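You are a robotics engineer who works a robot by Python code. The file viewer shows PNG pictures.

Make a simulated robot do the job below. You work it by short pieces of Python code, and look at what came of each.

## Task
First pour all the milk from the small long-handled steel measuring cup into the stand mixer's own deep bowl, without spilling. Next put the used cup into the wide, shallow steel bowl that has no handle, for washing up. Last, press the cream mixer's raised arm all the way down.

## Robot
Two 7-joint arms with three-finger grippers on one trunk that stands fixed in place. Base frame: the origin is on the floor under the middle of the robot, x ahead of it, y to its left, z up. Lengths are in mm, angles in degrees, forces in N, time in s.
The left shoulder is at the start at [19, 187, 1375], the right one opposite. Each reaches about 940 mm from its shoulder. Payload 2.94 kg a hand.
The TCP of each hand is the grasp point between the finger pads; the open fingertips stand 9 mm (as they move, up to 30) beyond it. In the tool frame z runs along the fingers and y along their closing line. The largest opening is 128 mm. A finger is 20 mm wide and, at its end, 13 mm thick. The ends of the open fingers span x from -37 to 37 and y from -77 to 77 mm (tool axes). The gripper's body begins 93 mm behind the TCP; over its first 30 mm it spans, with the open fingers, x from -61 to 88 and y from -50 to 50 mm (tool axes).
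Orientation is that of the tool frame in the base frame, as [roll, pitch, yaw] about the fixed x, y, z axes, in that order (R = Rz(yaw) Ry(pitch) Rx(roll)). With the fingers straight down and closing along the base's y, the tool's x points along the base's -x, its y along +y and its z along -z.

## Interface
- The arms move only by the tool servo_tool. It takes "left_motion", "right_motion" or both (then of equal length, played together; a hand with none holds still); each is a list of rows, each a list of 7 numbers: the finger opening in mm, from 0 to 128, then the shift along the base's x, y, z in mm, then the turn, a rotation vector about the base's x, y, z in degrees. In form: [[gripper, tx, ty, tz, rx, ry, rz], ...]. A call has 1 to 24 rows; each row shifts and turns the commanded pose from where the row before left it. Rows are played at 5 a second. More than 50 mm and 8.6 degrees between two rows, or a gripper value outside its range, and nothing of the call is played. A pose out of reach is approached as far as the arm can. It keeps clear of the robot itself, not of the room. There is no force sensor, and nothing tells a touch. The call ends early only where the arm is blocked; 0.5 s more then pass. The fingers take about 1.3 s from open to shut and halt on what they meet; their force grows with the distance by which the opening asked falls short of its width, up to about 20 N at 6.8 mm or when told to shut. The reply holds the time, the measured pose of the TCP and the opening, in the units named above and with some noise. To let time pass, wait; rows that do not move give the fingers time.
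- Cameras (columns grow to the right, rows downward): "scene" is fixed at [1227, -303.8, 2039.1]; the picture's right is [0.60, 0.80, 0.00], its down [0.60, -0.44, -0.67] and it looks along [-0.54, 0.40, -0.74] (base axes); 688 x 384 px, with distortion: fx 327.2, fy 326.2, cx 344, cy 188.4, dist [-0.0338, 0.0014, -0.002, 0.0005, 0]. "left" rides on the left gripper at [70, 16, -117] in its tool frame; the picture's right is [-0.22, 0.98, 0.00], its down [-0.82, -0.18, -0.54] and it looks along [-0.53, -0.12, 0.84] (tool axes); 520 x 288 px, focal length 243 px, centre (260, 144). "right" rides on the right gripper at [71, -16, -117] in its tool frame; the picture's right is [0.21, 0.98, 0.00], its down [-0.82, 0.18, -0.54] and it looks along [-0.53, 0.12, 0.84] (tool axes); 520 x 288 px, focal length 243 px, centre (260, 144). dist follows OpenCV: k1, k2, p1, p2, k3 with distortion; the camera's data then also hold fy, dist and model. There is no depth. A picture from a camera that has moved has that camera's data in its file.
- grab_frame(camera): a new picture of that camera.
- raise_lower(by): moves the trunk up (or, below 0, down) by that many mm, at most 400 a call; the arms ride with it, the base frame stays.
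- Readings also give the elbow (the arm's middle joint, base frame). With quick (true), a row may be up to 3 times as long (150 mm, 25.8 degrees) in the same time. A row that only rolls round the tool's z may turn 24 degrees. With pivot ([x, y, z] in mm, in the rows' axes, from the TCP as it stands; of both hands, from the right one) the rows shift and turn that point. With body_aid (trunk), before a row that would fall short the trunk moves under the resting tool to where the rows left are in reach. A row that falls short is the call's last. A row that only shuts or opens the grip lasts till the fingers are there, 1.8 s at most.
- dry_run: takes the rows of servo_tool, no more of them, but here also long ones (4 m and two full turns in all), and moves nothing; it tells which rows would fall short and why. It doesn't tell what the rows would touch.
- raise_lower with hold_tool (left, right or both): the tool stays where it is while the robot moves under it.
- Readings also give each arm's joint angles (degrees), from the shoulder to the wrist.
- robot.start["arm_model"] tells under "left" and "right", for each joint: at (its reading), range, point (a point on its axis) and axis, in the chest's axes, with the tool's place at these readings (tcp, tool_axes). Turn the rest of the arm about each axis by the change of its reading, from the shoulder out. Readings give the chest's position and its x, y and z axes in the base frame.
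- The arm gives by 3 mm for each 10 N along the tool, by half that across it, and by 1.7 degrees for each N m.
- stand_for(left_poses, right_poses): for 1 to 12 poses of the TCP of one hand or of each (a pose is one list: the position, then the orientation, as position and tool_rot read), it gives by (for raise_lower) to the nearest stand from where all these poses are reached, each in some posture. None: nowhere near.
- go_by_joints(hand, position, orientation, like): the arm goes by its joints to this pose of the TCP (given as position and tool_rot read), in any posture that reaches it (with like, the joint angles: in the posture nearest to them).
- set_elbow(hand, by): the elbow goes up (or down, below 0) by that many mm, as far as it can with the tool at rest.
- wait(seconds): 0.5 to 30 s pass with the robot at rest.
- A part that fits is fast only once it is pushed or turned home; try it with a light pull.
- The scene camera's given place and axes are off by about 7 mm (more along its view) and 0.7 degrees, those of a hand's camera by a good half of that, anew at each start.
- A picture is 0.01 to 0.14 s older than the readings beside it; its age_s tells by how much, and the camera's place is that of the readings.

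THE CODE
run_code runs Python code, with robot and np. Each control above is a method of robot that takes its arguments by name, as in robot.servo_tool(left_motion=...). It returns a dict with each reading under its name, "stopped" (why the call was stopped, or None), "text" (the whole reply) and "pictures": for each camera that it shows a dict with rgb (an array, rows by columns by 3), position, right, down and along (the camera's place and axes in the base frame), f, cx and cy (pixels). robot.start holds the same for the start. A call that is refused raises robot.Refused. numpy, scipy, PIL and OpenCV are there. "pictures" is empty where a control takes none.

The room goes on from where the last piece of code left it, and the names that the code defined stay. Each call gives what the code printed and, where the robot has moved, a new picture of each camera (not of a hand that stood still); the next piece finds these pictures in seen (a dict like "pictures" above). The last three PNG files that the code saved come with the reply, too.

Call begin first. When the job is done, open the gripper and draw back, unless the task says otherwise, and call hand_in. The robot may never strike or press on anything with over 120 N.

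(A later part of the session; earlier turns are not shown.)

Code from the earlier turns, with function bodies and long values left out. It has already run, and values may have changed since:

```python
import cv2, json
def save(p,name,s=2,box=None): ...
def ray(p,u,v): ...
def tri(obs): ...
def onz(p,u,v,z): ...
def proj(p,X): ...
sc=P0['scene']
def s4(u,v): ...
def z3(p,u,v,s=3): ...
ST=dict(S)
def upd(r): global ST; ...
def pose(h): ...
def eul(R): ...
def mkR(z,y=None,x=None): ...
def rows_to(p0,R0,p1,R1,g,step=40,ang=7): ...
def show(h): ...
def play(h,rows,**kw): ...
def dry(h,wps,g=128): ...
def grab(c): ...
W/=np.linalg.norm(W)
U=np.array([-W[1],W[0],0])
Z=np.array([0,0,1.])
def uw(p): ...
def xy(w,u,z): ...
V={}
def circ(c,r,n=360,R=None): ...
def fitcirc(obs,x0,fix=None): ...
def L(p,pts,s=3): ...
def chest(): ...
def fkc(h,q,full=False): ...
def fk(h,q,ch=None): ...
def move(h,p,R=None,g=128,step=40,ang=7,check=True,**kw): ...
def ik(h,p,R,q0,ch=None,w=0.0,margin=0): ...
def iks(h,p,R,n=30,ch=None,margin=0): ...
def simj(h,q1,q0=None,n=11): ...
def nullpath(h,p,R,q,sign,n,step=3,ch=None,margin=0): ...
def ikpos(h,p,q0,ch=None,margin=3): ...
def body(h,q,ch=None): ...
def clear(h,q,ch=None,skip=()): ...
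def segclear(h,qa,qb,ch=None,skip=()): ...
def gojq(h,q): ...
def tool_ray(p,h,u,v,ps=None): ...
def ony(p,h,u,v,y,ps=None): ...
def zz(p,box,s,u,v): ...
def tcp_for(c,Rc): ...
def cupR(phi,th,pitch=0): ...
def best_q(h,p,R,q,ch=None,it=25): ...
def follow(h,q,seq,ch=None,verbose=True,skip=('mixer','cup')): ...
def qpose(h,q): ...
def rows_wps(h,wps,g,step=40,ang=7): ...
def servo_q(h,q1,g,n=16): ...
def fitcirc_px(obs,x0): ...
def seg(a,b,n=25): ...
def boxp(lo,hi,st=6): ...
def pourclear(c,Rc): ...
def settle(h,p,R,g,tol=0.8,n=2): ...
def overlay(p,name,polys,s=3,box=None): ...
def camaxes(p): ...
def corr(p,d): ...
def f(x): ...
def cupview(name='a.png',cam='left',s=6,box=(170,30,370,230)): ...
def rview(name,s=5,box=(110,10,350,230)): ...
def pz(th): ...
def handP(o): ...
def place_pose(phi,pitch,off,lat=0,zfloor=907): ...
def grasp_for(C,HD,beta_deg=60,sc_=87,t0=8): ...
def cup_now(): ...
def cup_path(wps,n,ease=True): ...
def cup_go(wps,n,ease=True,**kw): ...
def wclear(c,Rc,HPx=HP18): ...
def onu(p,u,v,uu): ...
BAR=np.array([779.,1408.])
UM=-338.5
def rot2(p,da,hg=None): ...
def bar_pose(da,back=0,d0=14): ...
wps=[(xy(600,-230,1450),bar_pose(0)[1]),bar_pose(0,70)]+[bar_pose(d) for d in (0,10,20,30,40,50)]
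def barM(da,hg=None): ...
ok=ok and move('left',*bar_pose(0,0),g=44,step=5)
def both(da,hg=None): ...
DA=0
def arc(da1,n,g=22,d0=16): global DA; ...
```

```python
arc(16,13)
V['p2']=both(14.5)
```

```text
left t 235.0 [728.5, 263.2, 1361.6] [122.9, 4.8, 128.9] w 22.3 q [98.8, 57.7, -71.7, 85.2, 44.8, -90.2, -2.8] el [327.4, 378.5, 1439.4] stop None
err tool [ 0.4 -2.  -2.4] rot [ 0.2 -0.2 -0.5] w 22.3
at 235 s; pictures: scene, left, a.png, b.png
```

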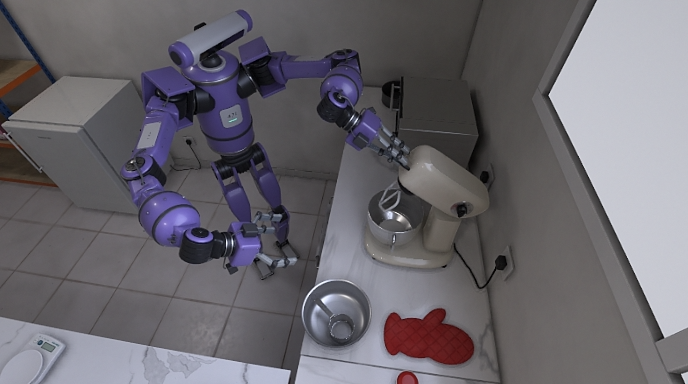

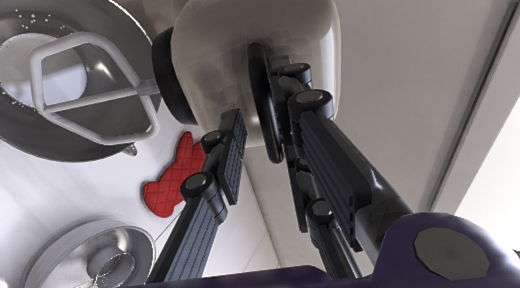

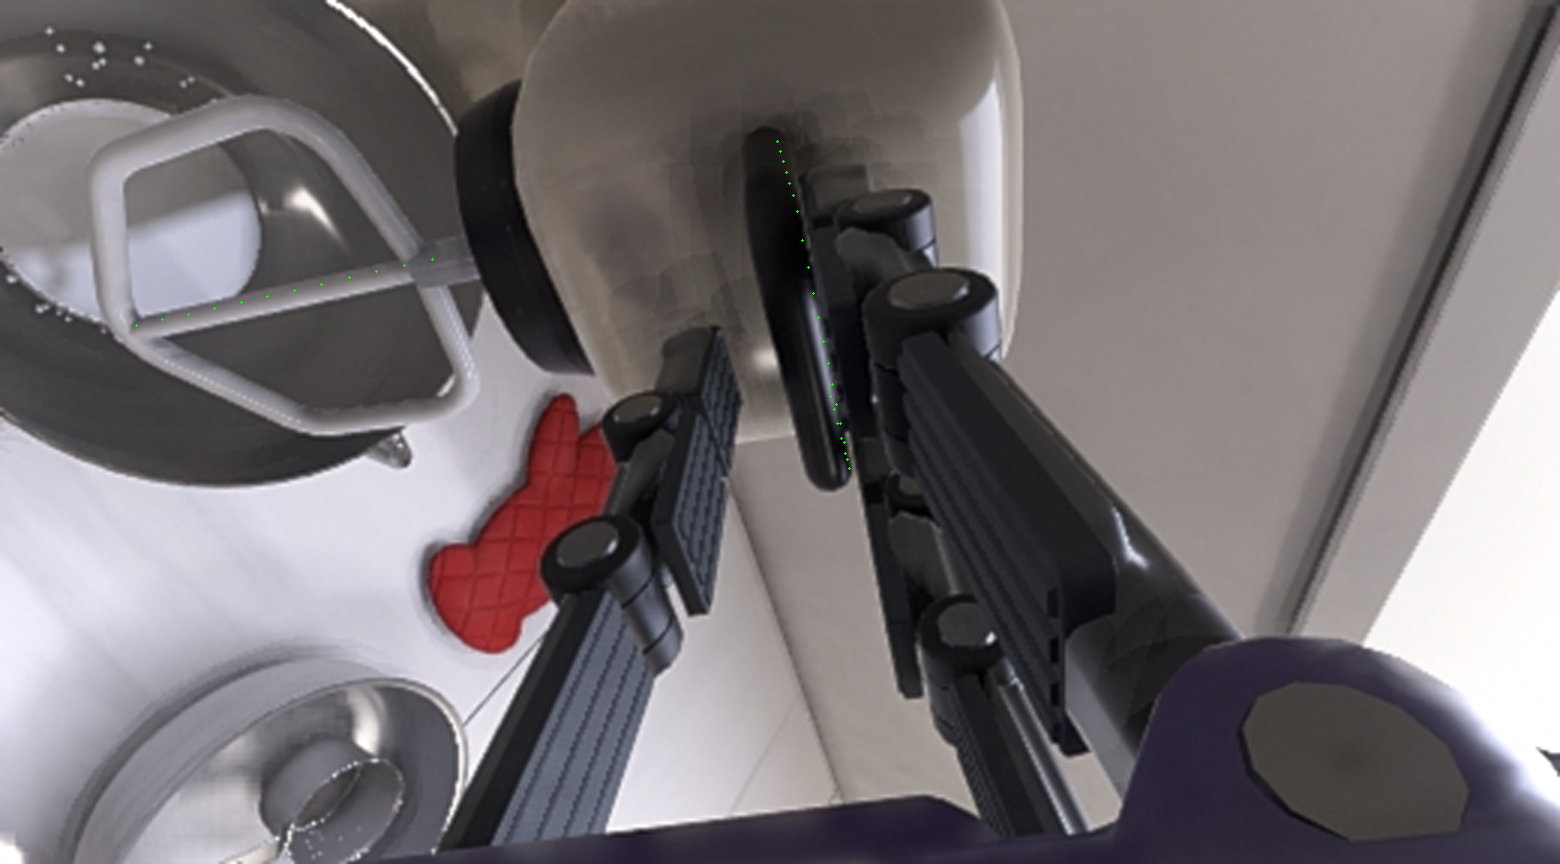

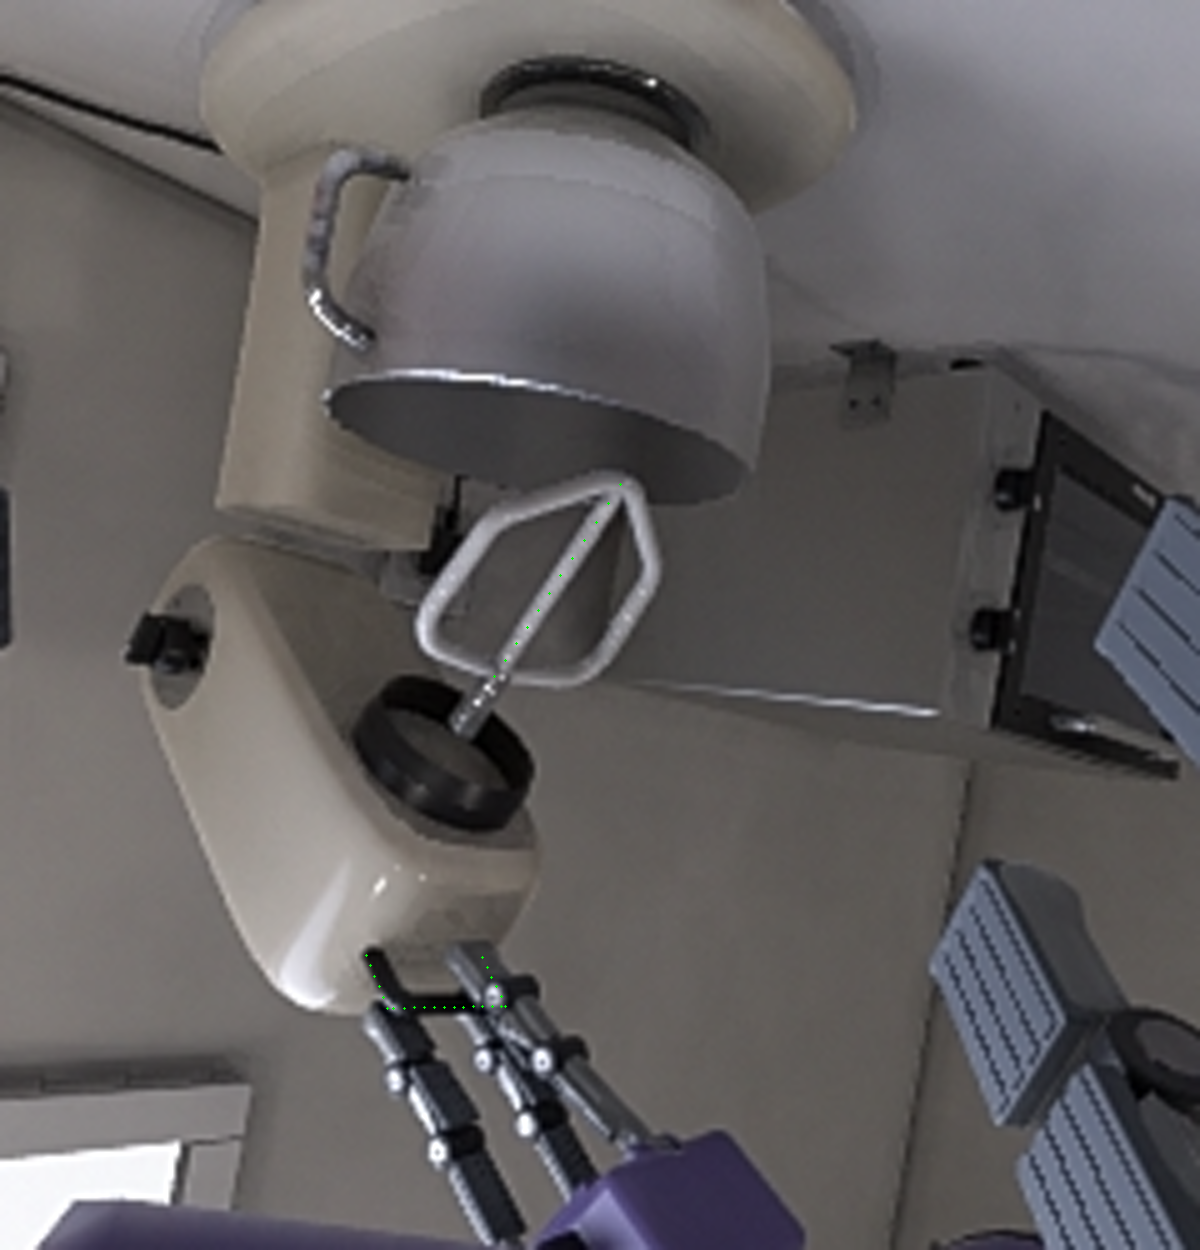

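```python
if arc(32,15):
    V['p3']=both(31)
```

```text
left t 238.9 [697.0, 228.1, 1286.9] [107.0, 1.9, 127.7] w 22.3 q [93.0, 54.9, -81.2, 99.6, 24.5, -97.6, 13.1] el [338.5, 376.7, 1400.1] stop None
err tool [-1.5 -1.6  0.2] rot [ 0.2 -0.1  0.5] w 22.3
at 239 s; pictures: scene, left, a.png, b.png
```

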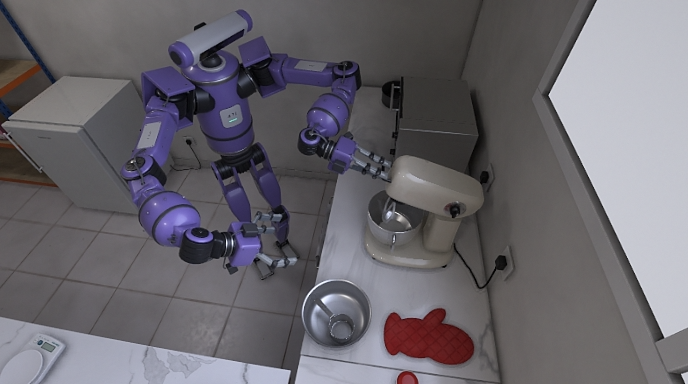

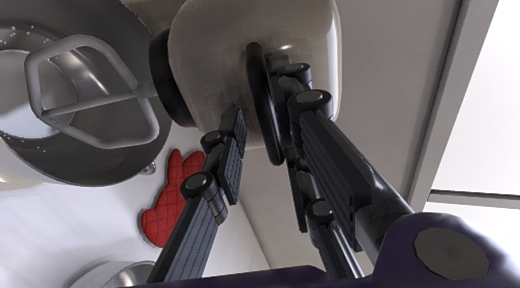

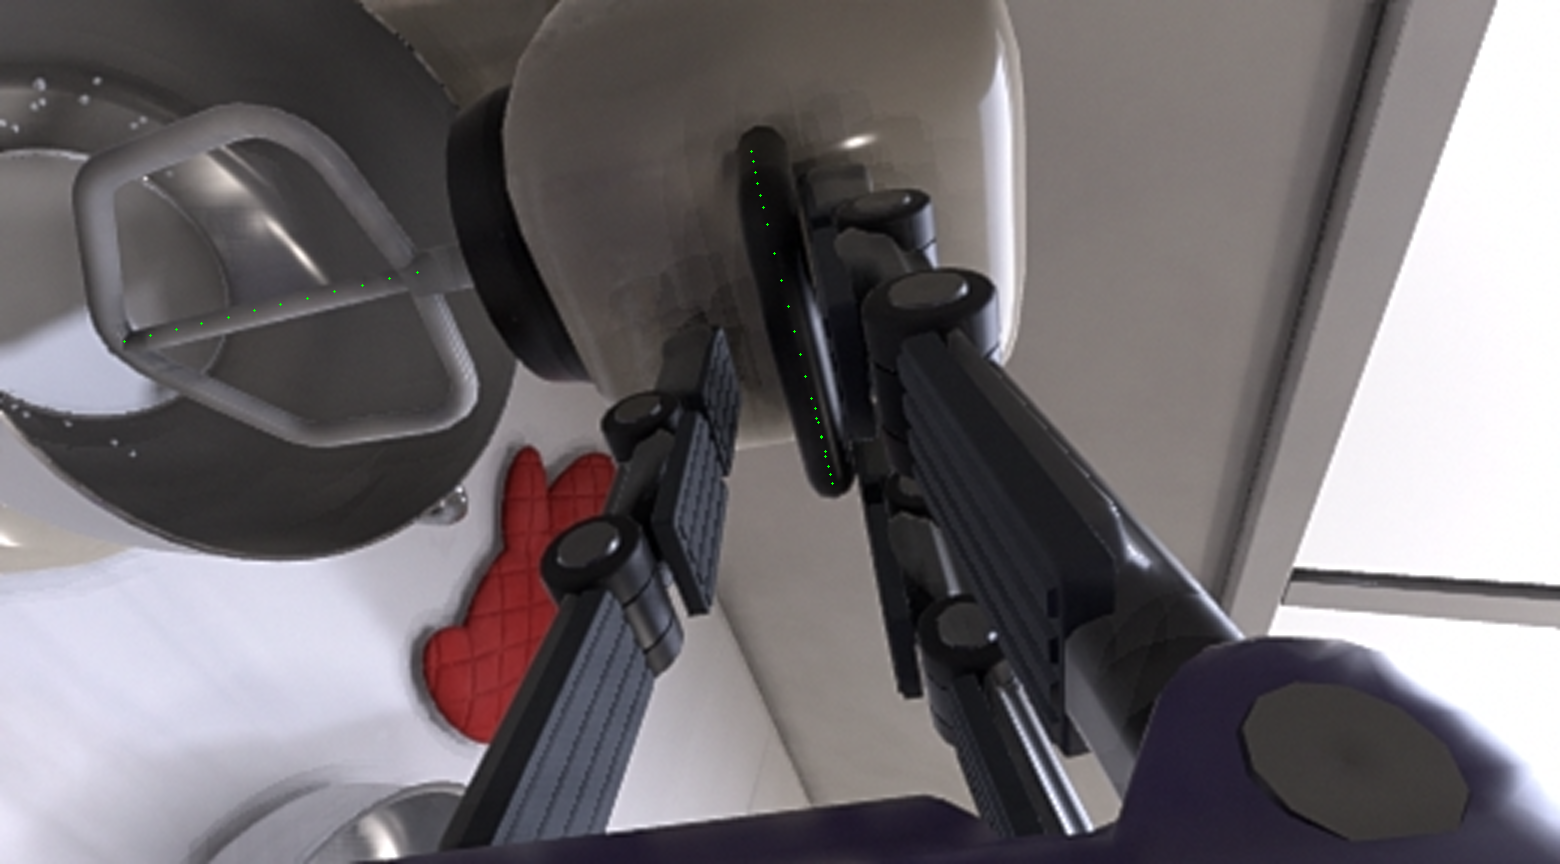

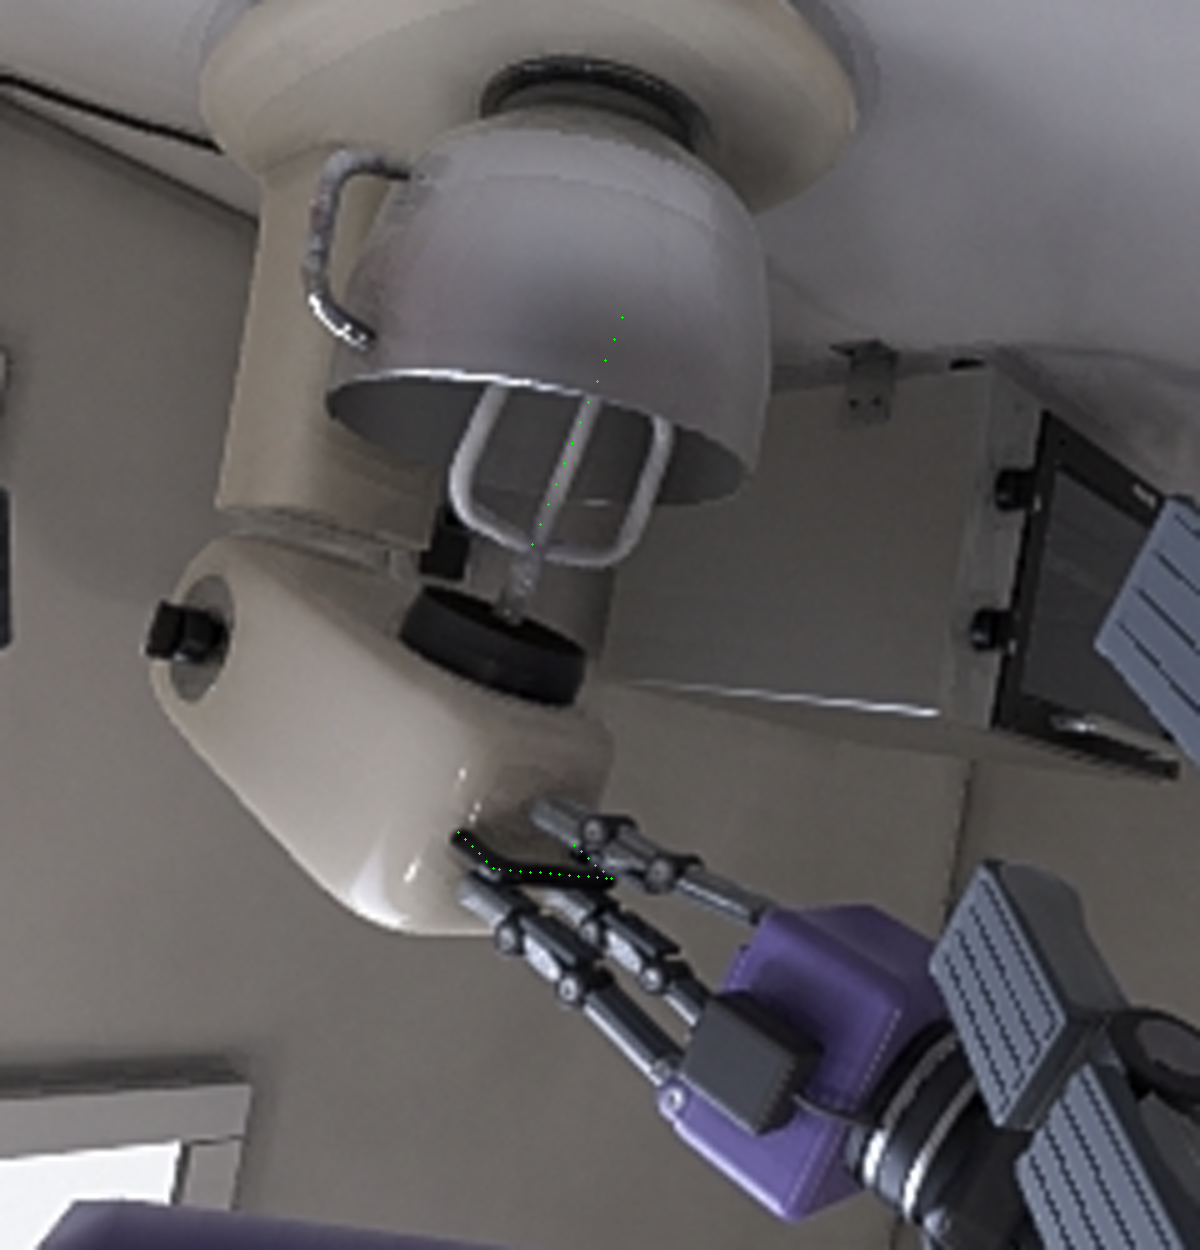

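```python
ims=[]
def snap():
    p=grab('right');ims.append(p);return p
def headshift(a,b,box=(215,110,275,160)):
    g=lambda p:cv2.cvtColor(p['rgb'],cv2.COLOR_RGB2GRAY)[box[1]:box[3],box[0]:box[2]].astype(np.float32)
    return np.round(cv2.phaseCorrelate(g(a),g(b))[0],2).tolist()
if arc(46,14):
    snap()
    for d in (47.5,49,50):
        arc(d,3);snap();print(d,headshift(ims[-2],ims[-1]))
        if ST['left_width']>26:break
V['p4']=both(DA-1)
```

```text
left t 242.7 [676.9, 209.8, 1215.6] [93.2, 0.6, 127.6] w 23.6 q [87.6, 48.2, -91.8, 100.4, 6.7, -105.7, 23.4] el [358.8, 352.4, 1349.3] stop None
err tool [-0.1  0.5 -1.3] rot [ 0.2  0.  -0.2] w 23.6
left t 244.2 [677.8, 209.1, 1207.6] [91.2, 0.0, 127.5] w 22.8 q [86.8, 47.3, -93.1, 99.4, 4.4, -106.3, 24.1] el [356.6, 345.5, 1343.2] stop None
err tool [-1.   0.2  0.7] rot [-0.2 -0.1  0.2] w 22.8
47.5 [0.64, -3.7]
left t 245.7 [674.6, 209.6, 1198.2] [90.1, 0.2, 127.5] w 22.1 q [85.8, 46.4, -94.0, 98.9, 2.6, -107.1, 25.1] el [359.5, 343.4, 1337.2] stop None
err tool [ 1.7 -0.3  0.1] rot [ 0.1 -0.1 -0.2] w 22.7
49 [-0.23, -0.78]
left t 247.3 [676.1, 207.4, 1193.3] [88.6, -0.3, 128.0] w 21.9 q [85.4, 45.3, -94.7, 97.7, 1.4, -107.8, 25.3] el [362.6, 337.6, 1333.3] stop None
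err tool [-1.1  0.1  0.6] rot [-0.3  0.3  0.2] w 22.2
50 [-0.03, -0.24]
at 248 s; pictures: scene, left, a.png, b.png
```

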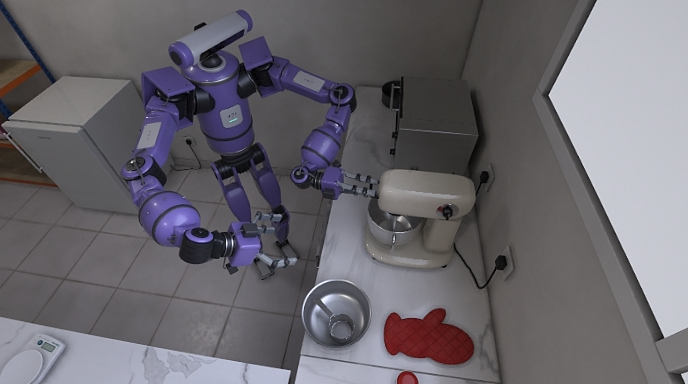

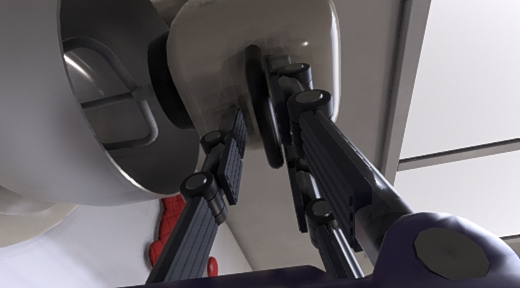

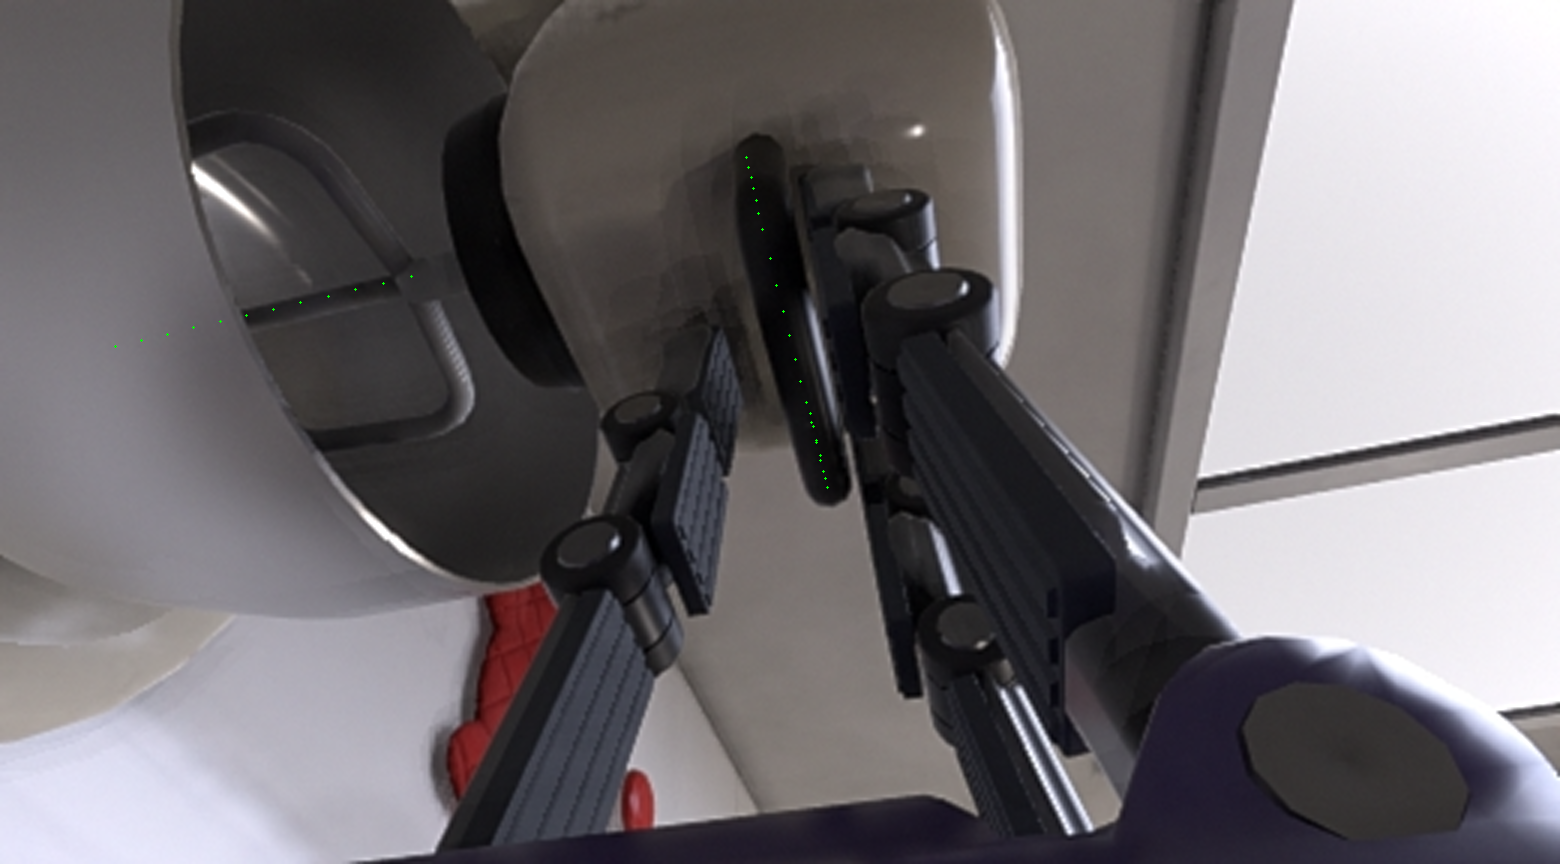

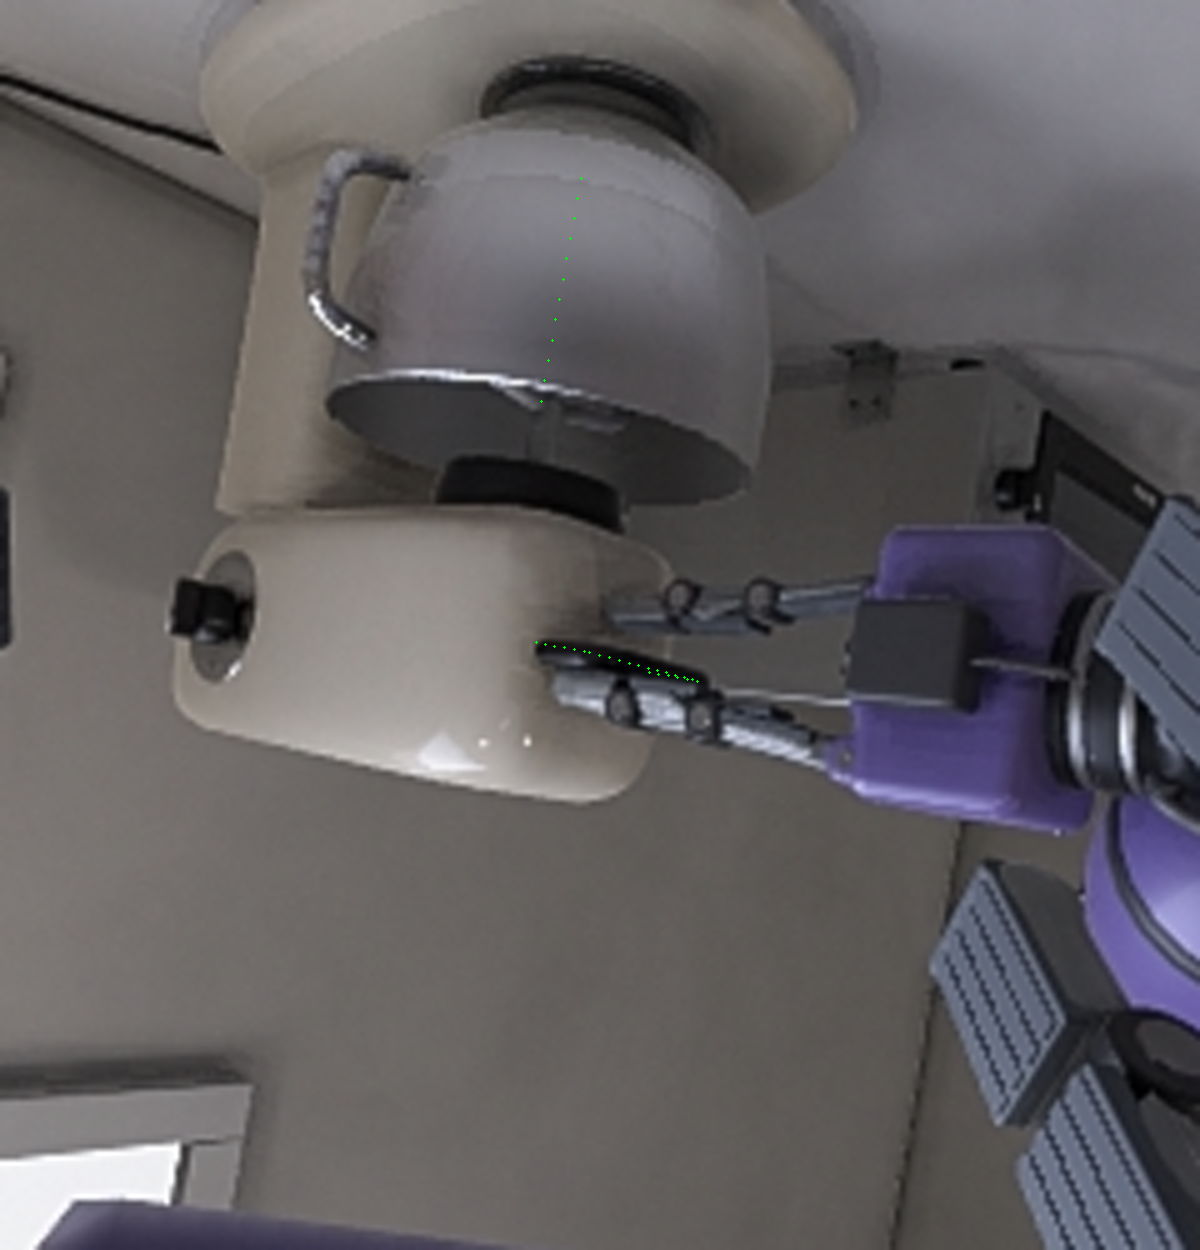

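```python
for d in (50.6,51.2,51.8,52.4):
    arc(d,2);snap();print(d,headshift(ims[-2],ims[-1]))
    P,R=pose('left');Pt,Rt=bar_pose(d,0,16)
    if ST['left_width']>25 or Rt.inv().apply(P-Pt)[1]>4:break
save(np.vstack([np.hstack([p['rgb'][80:170,175:300] for p in ims[-4:-2]]),np.hstack([p['rgb'][80:170,175:300] for p in ims[-2:]])]),'a.png',6)
```

```text
left t 248.7 [673.4, 207.7, 1190.8] [88.5, 0.0, 127.4] w 22.9 q [85.1, 45.5, -94.9, 98.0, 0.8, -107.7, 25.7] el [360.4, 343.1, 1330.5] stop None
err tool [ 1.   0.9 -0.8] rot [-0.  -0.2 -0.2] w 22.9
50.6 [0.33, -0.23]
left t 249.8 [674.5, 208.6, 1191.0] [87.4, -0.1, 127.6] w 24.8 q [84.8, 45.0, -95.3, 97.1, -0.2, -108.0, 25.9] el [359.3, 337.7, 1326.9] stop None
err tool [1.1 4.3 1.2] rot [-0.4  0.  -0.2] w 24.8
51.2 [-0.24, -0.1]
at 250 s; pictures: scene, left, a.png
```

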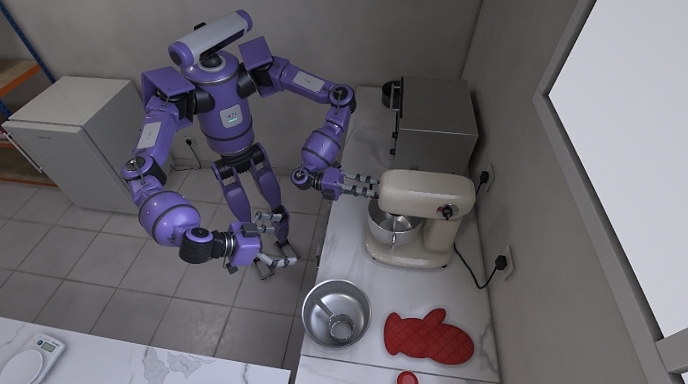

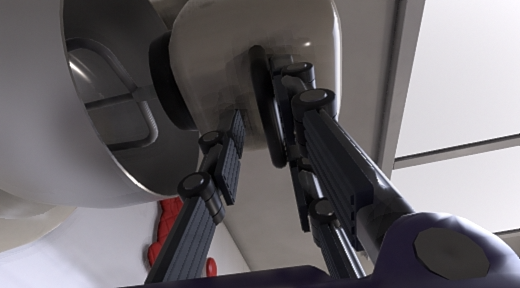

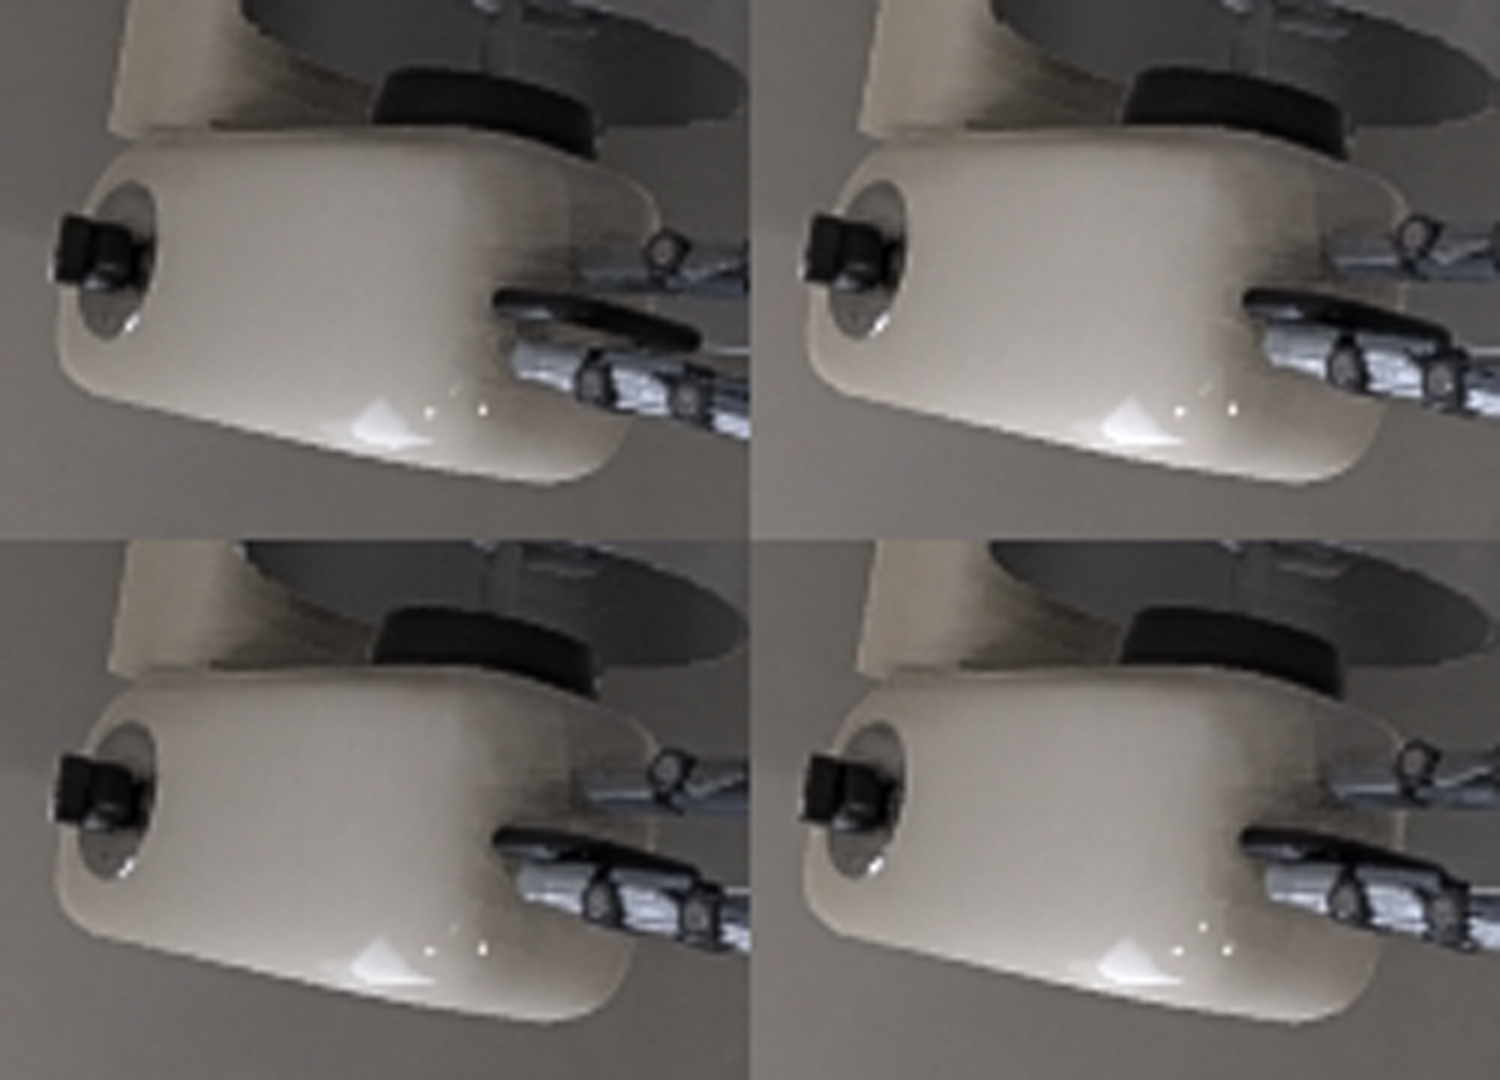

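```python
arc(51.6,2);snap()
arc(49,4);snap()
play('left',[[44,0,0,0,0,0,0]])
P,R=bar_pose(49,90)
move('left',P,R,g=44,step=15)
upd(robot.wait(seconds=3));snap()
save(np.vstack([np.hstack([p['rgb'][80:170,175:300] for p in ims[-4:-2]]),np.hstack([p['rgb'][80:170,175:300] for p in ims[-2:]])]),'a.png',6)
print([headshift(ims[-4],p,(180,85,250,165)) for p in ims[-3:]])
```

```text
left t 251.2 [674.2, 207.7, 1188.5] [87.1, -0.2, 127.7] w 27.2 q [84.6, 44.7, -95.4, 96.7, -0.6, -108.0, 25.8] el [357.3, 334.2, 1324.3] stop None
err tool [0.6 4.3 0.7] rot [-0.3  0.1 -0.2] w 27.2
left t 252.9 [674.7, 207.0, 1191.7] [90.4, 0.1, 127.8] w 23.3 q [85.0, 45.7, -93.3, 98.2, 2.2, -107.2, 24.7] el [358.1, 338.9, 1327.4] stop None
err tool [-0.8 -6.9 -1.5] rot [ 0.4  0.2 -0.1] w 23.3
left t 254.5 [676.0, 205.9, 1190.4] [90.9, -0.3, 127.2] w 44.2 q [85.9, 45.9, -94.5, 98.5, 3.4, -106.5, 25.4] el [357.6, 342.9, 1335.0] stop None
left t 256.4 [603.8, 152.2, 1197.7] [89.8, -0.2, 127.8] w 44.2 q [107.2, 35.0, -119.3, 108.5, 30.3, -115.5, 51.1] el [380.9, 247.1, 1434.1] stop None
[[-0.02, -0.18], [0.34, -0.88], [0.35, -0.08]]
at 259 s; pictures: scene, left, a.png
```

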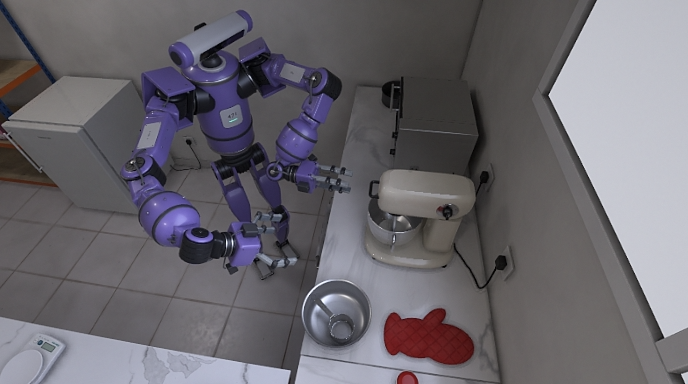

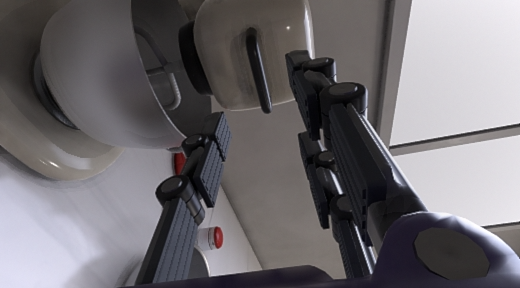

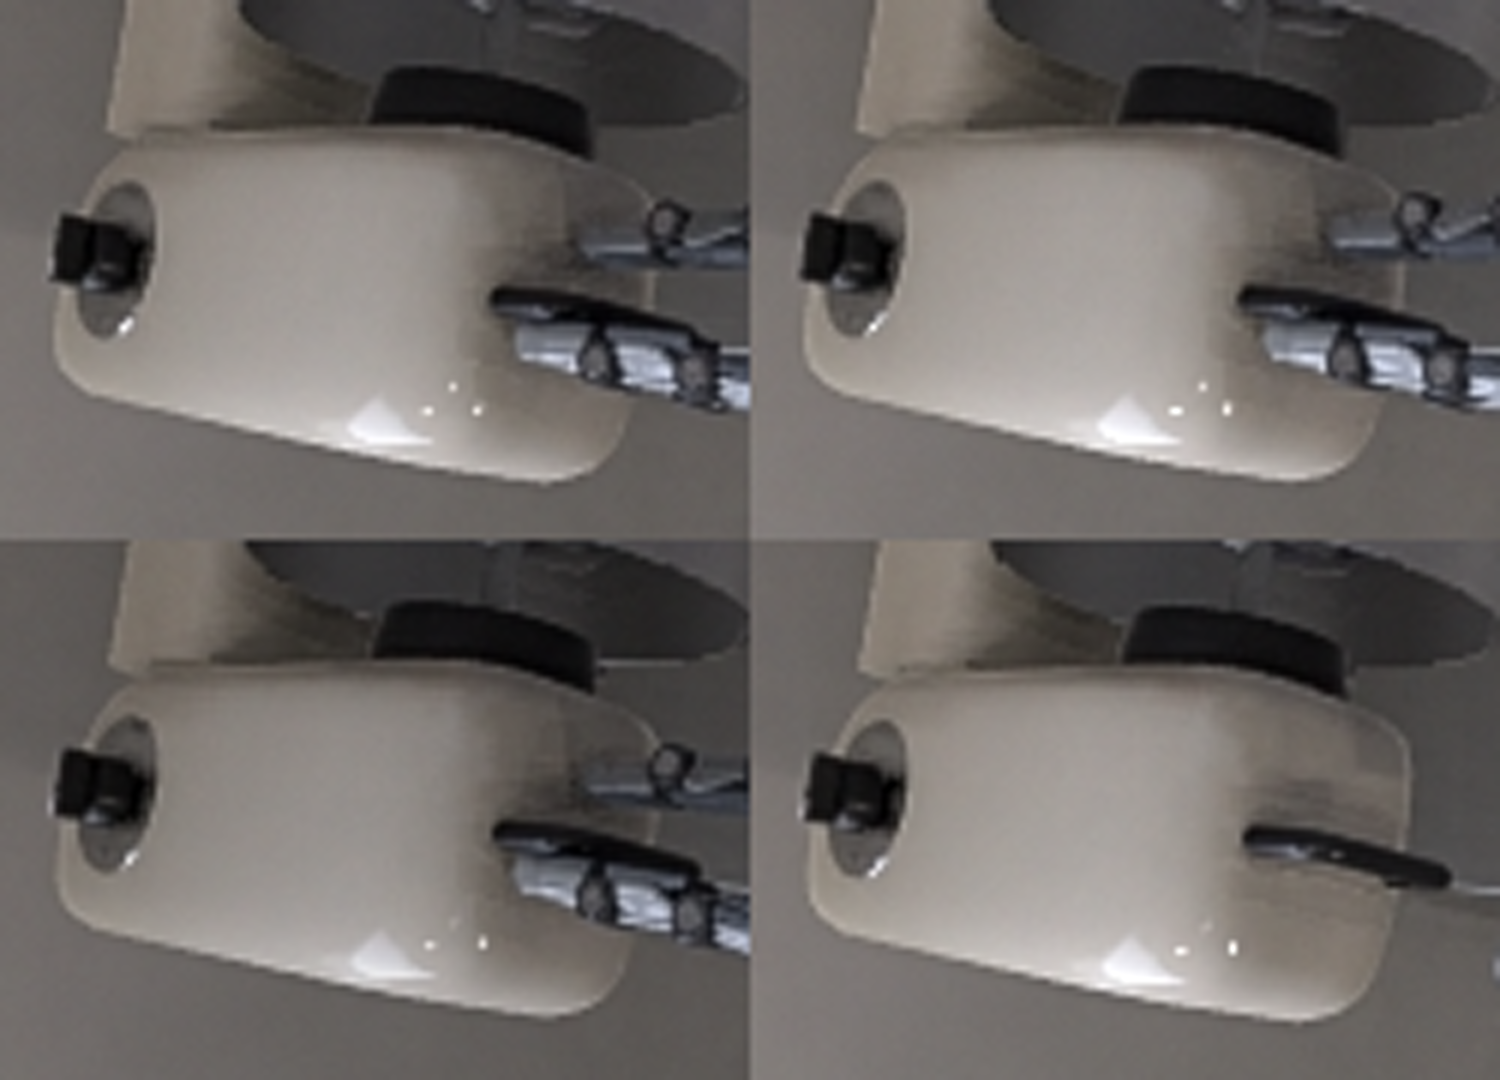

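```python
P,R=pose('left')
Rf=mkR(W*0.7-U*0.65-0.15*Z,y=Z)
move('left',xy(520,-130,1220),Rf,g=128)
move('right',xy(330,-620,1260),None,g=128)
upd(robot.wait(seconds=2))
p=grab('left');save(np.rot90(p['rgb'],1),'a.png',3)
p=grab('right');save(np.rot90(p['rgb'],2),'b.png',3)
s=grab('scene');save(np.hstack([sc['rgb'][70:384,290:530],s['rgb'][70:384,290:530]]),'c.png',3)
```

```text
NOT MOVED: left hand would fall short: row 5, 6 (row 5: joint 3, 4 at its end (1 is at the shoulder); short by 28.0 mm and 5.0 degrees; the last pose is in reach with the trunk moved by -350.0 mm; with body_aid the robot looks for a place from which the rows are in reach)
right t 260.2 [672.8, -197.4, 1258.1] [-179.9, 56.1, -98.3] w 128.0 q [81.9, 61.3, -63.4, 54.4, 142.8, -76.9, -75.9] el [306.5, -427.9, 1366.2] stop None
at 262 s; pictures: scene, right, a.png, b.png, c.png
```

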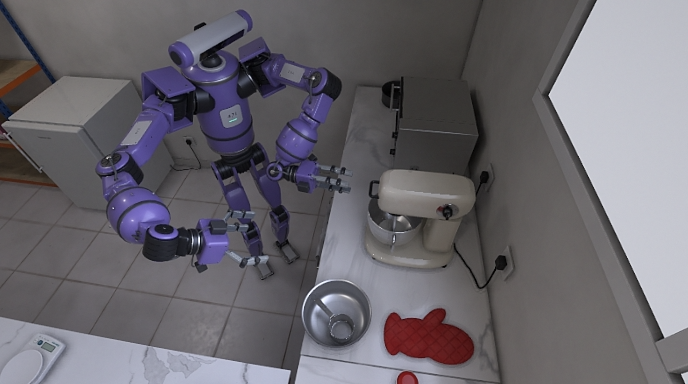

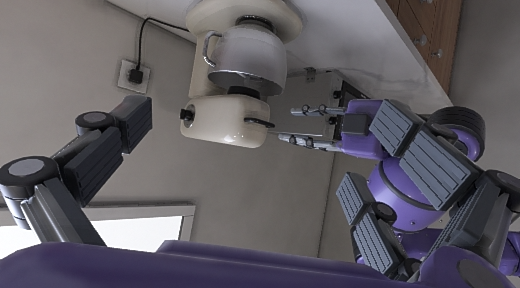

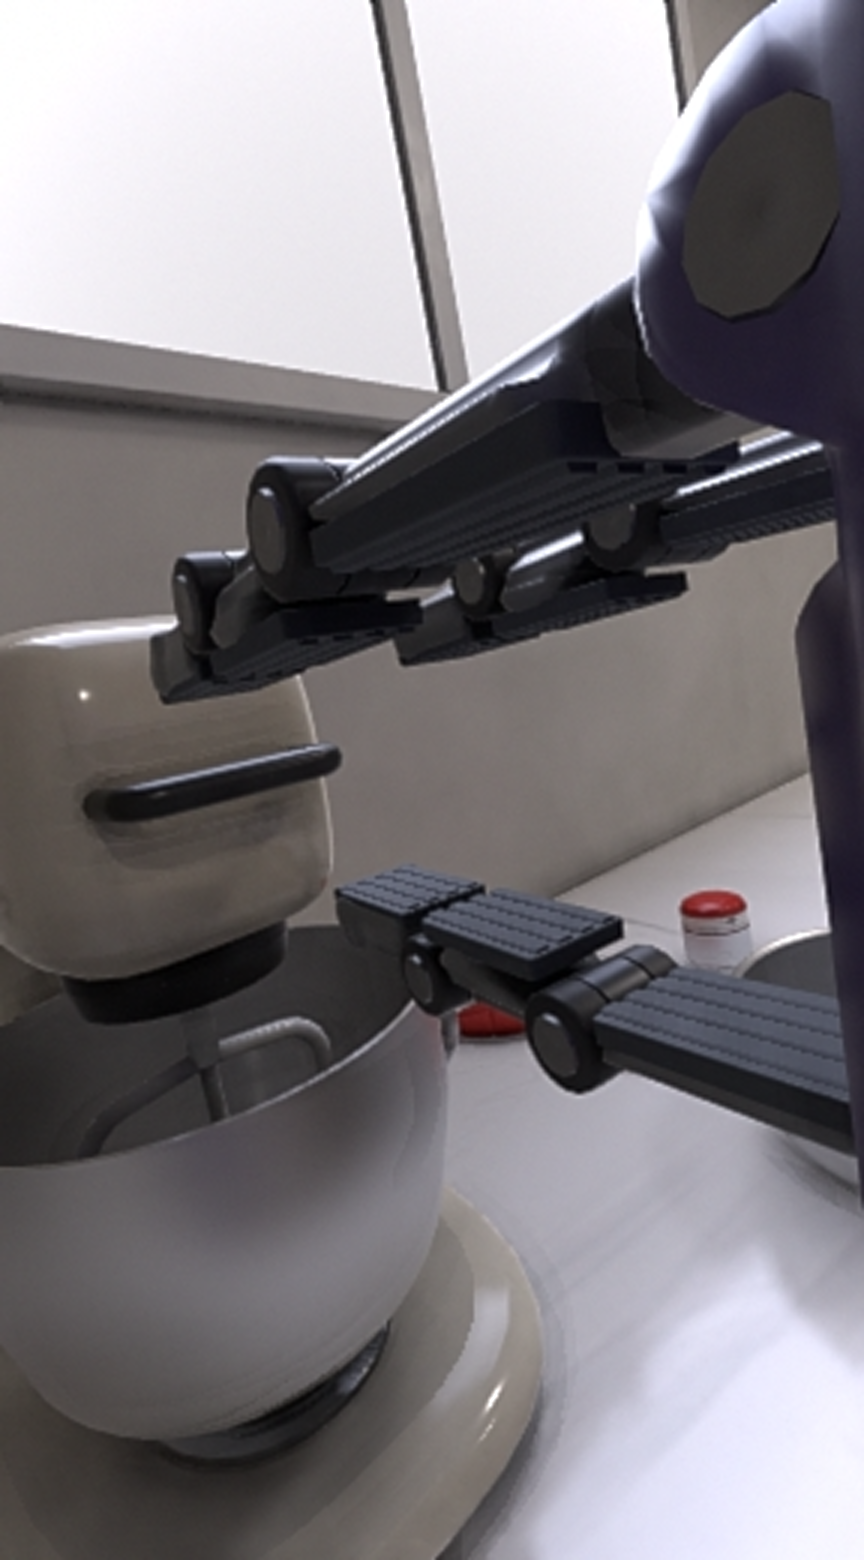

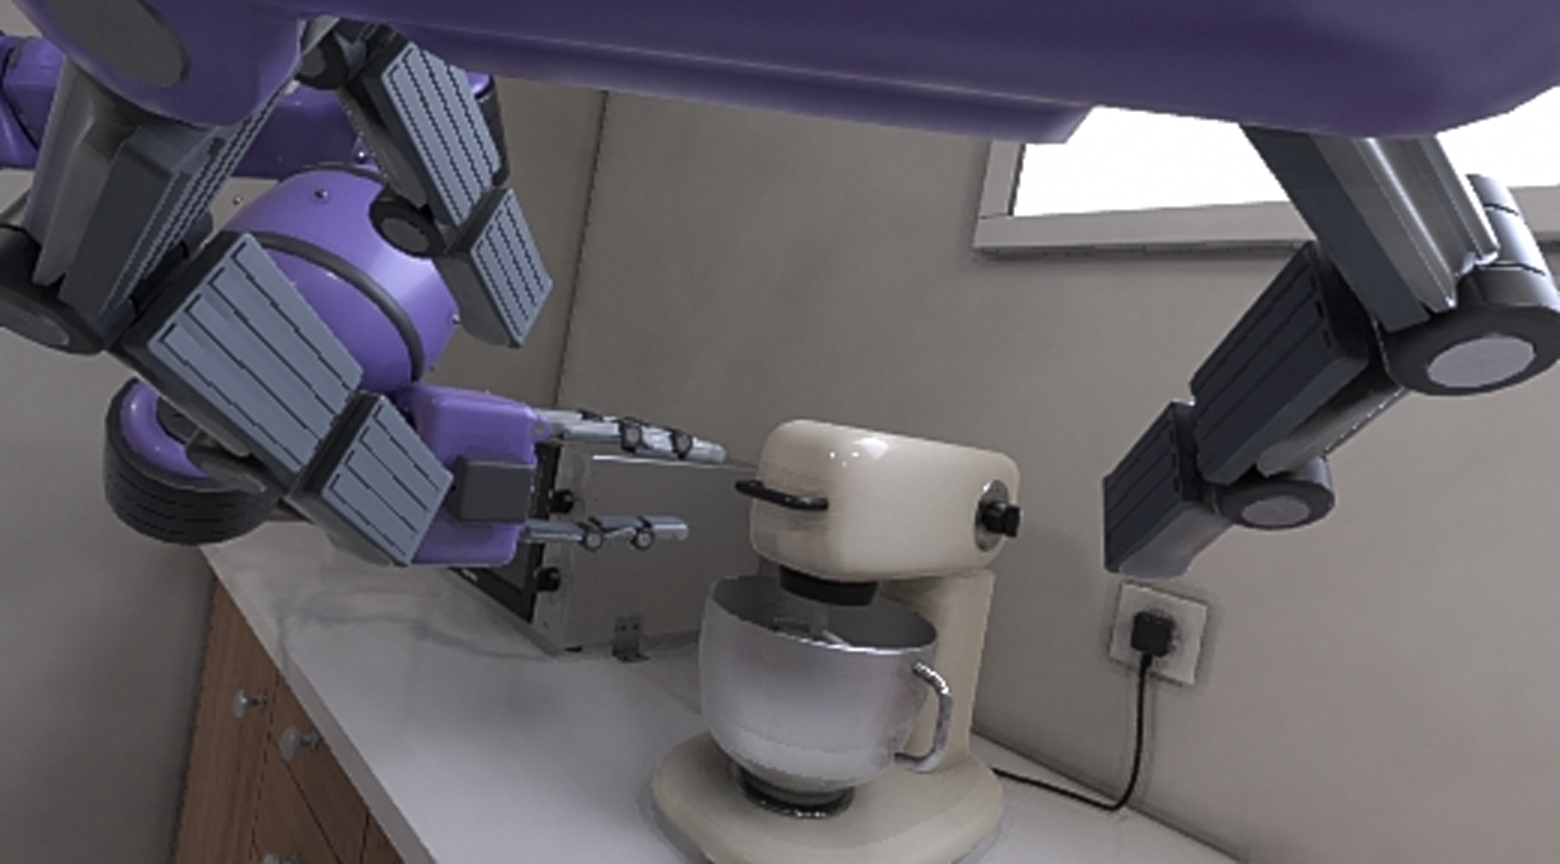

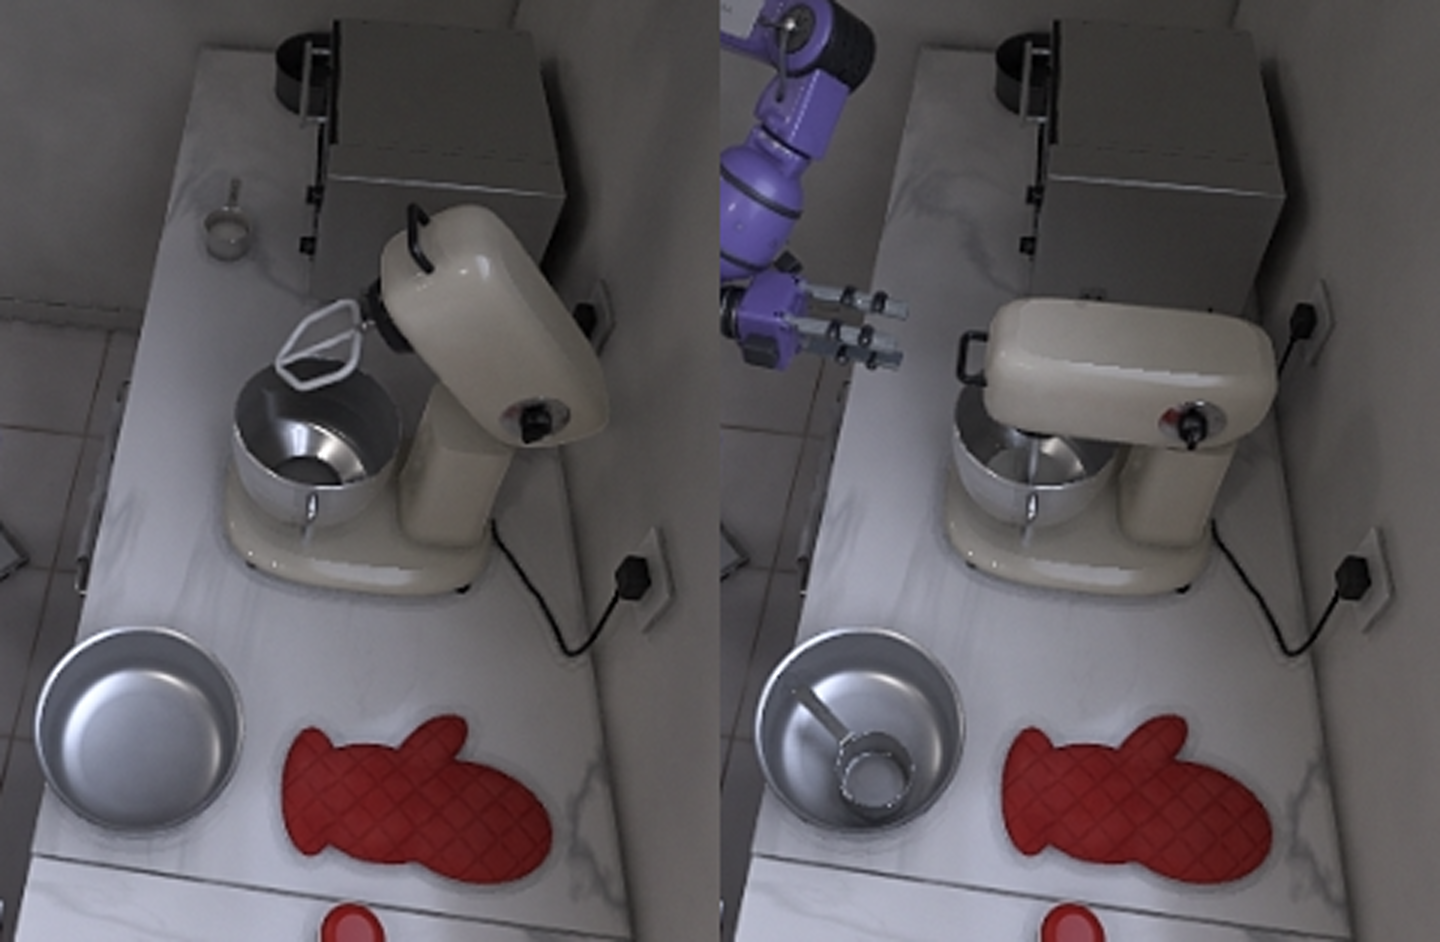

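```python
for tgt,zz_ in [((430,-400,1300),W*0.75-U*0.6-0.3*Z),((470,-330,1330),W*0.7-U*0.6-0.4*Z),((520,-300,1330),W*0.8-U*0.5-0.3*Z)]:
    if move('left',xy(*tgt),mkR(zz_,y=Z),g=128):break
upd(robot.wait(seconds=2));show('left');show('right');print(uw(pose('left')[0]))
save(grab('scene'),'a.png',4,(240,120,520,384))
```

```text
left t 264.2 [586.1, 25.7, 1300.8] [107.2, 0.1, 96.9] w 128.2 q [123.6, 46.8, -108.5, 123.6, 35.7, -85.8, 33.6] el [329.8, 283.3, 1547.3] stop None
left t 266.2 [586.4, 25.9, 1300.7] [107.2, 0.1, 96.9] w 128.2 q [123.6, 46.8, -108.6, 123.6, 35.7, -85.8, 33.6] el [329.8, 283.3, 1547.3] stop None
right t 266.2 [673.2, -198.5, 1258.4] [-180.0, 56.2, -98.2] w 128.0 q [82.1, 61.2, -63.4, 54.2, 142.7, -77.2, -75.9] el [307.7, -425.2, 1368.5] stop None
[ 429.  -400.6 1300.7]
at 266 s; pictures: scene, left, a.png
```

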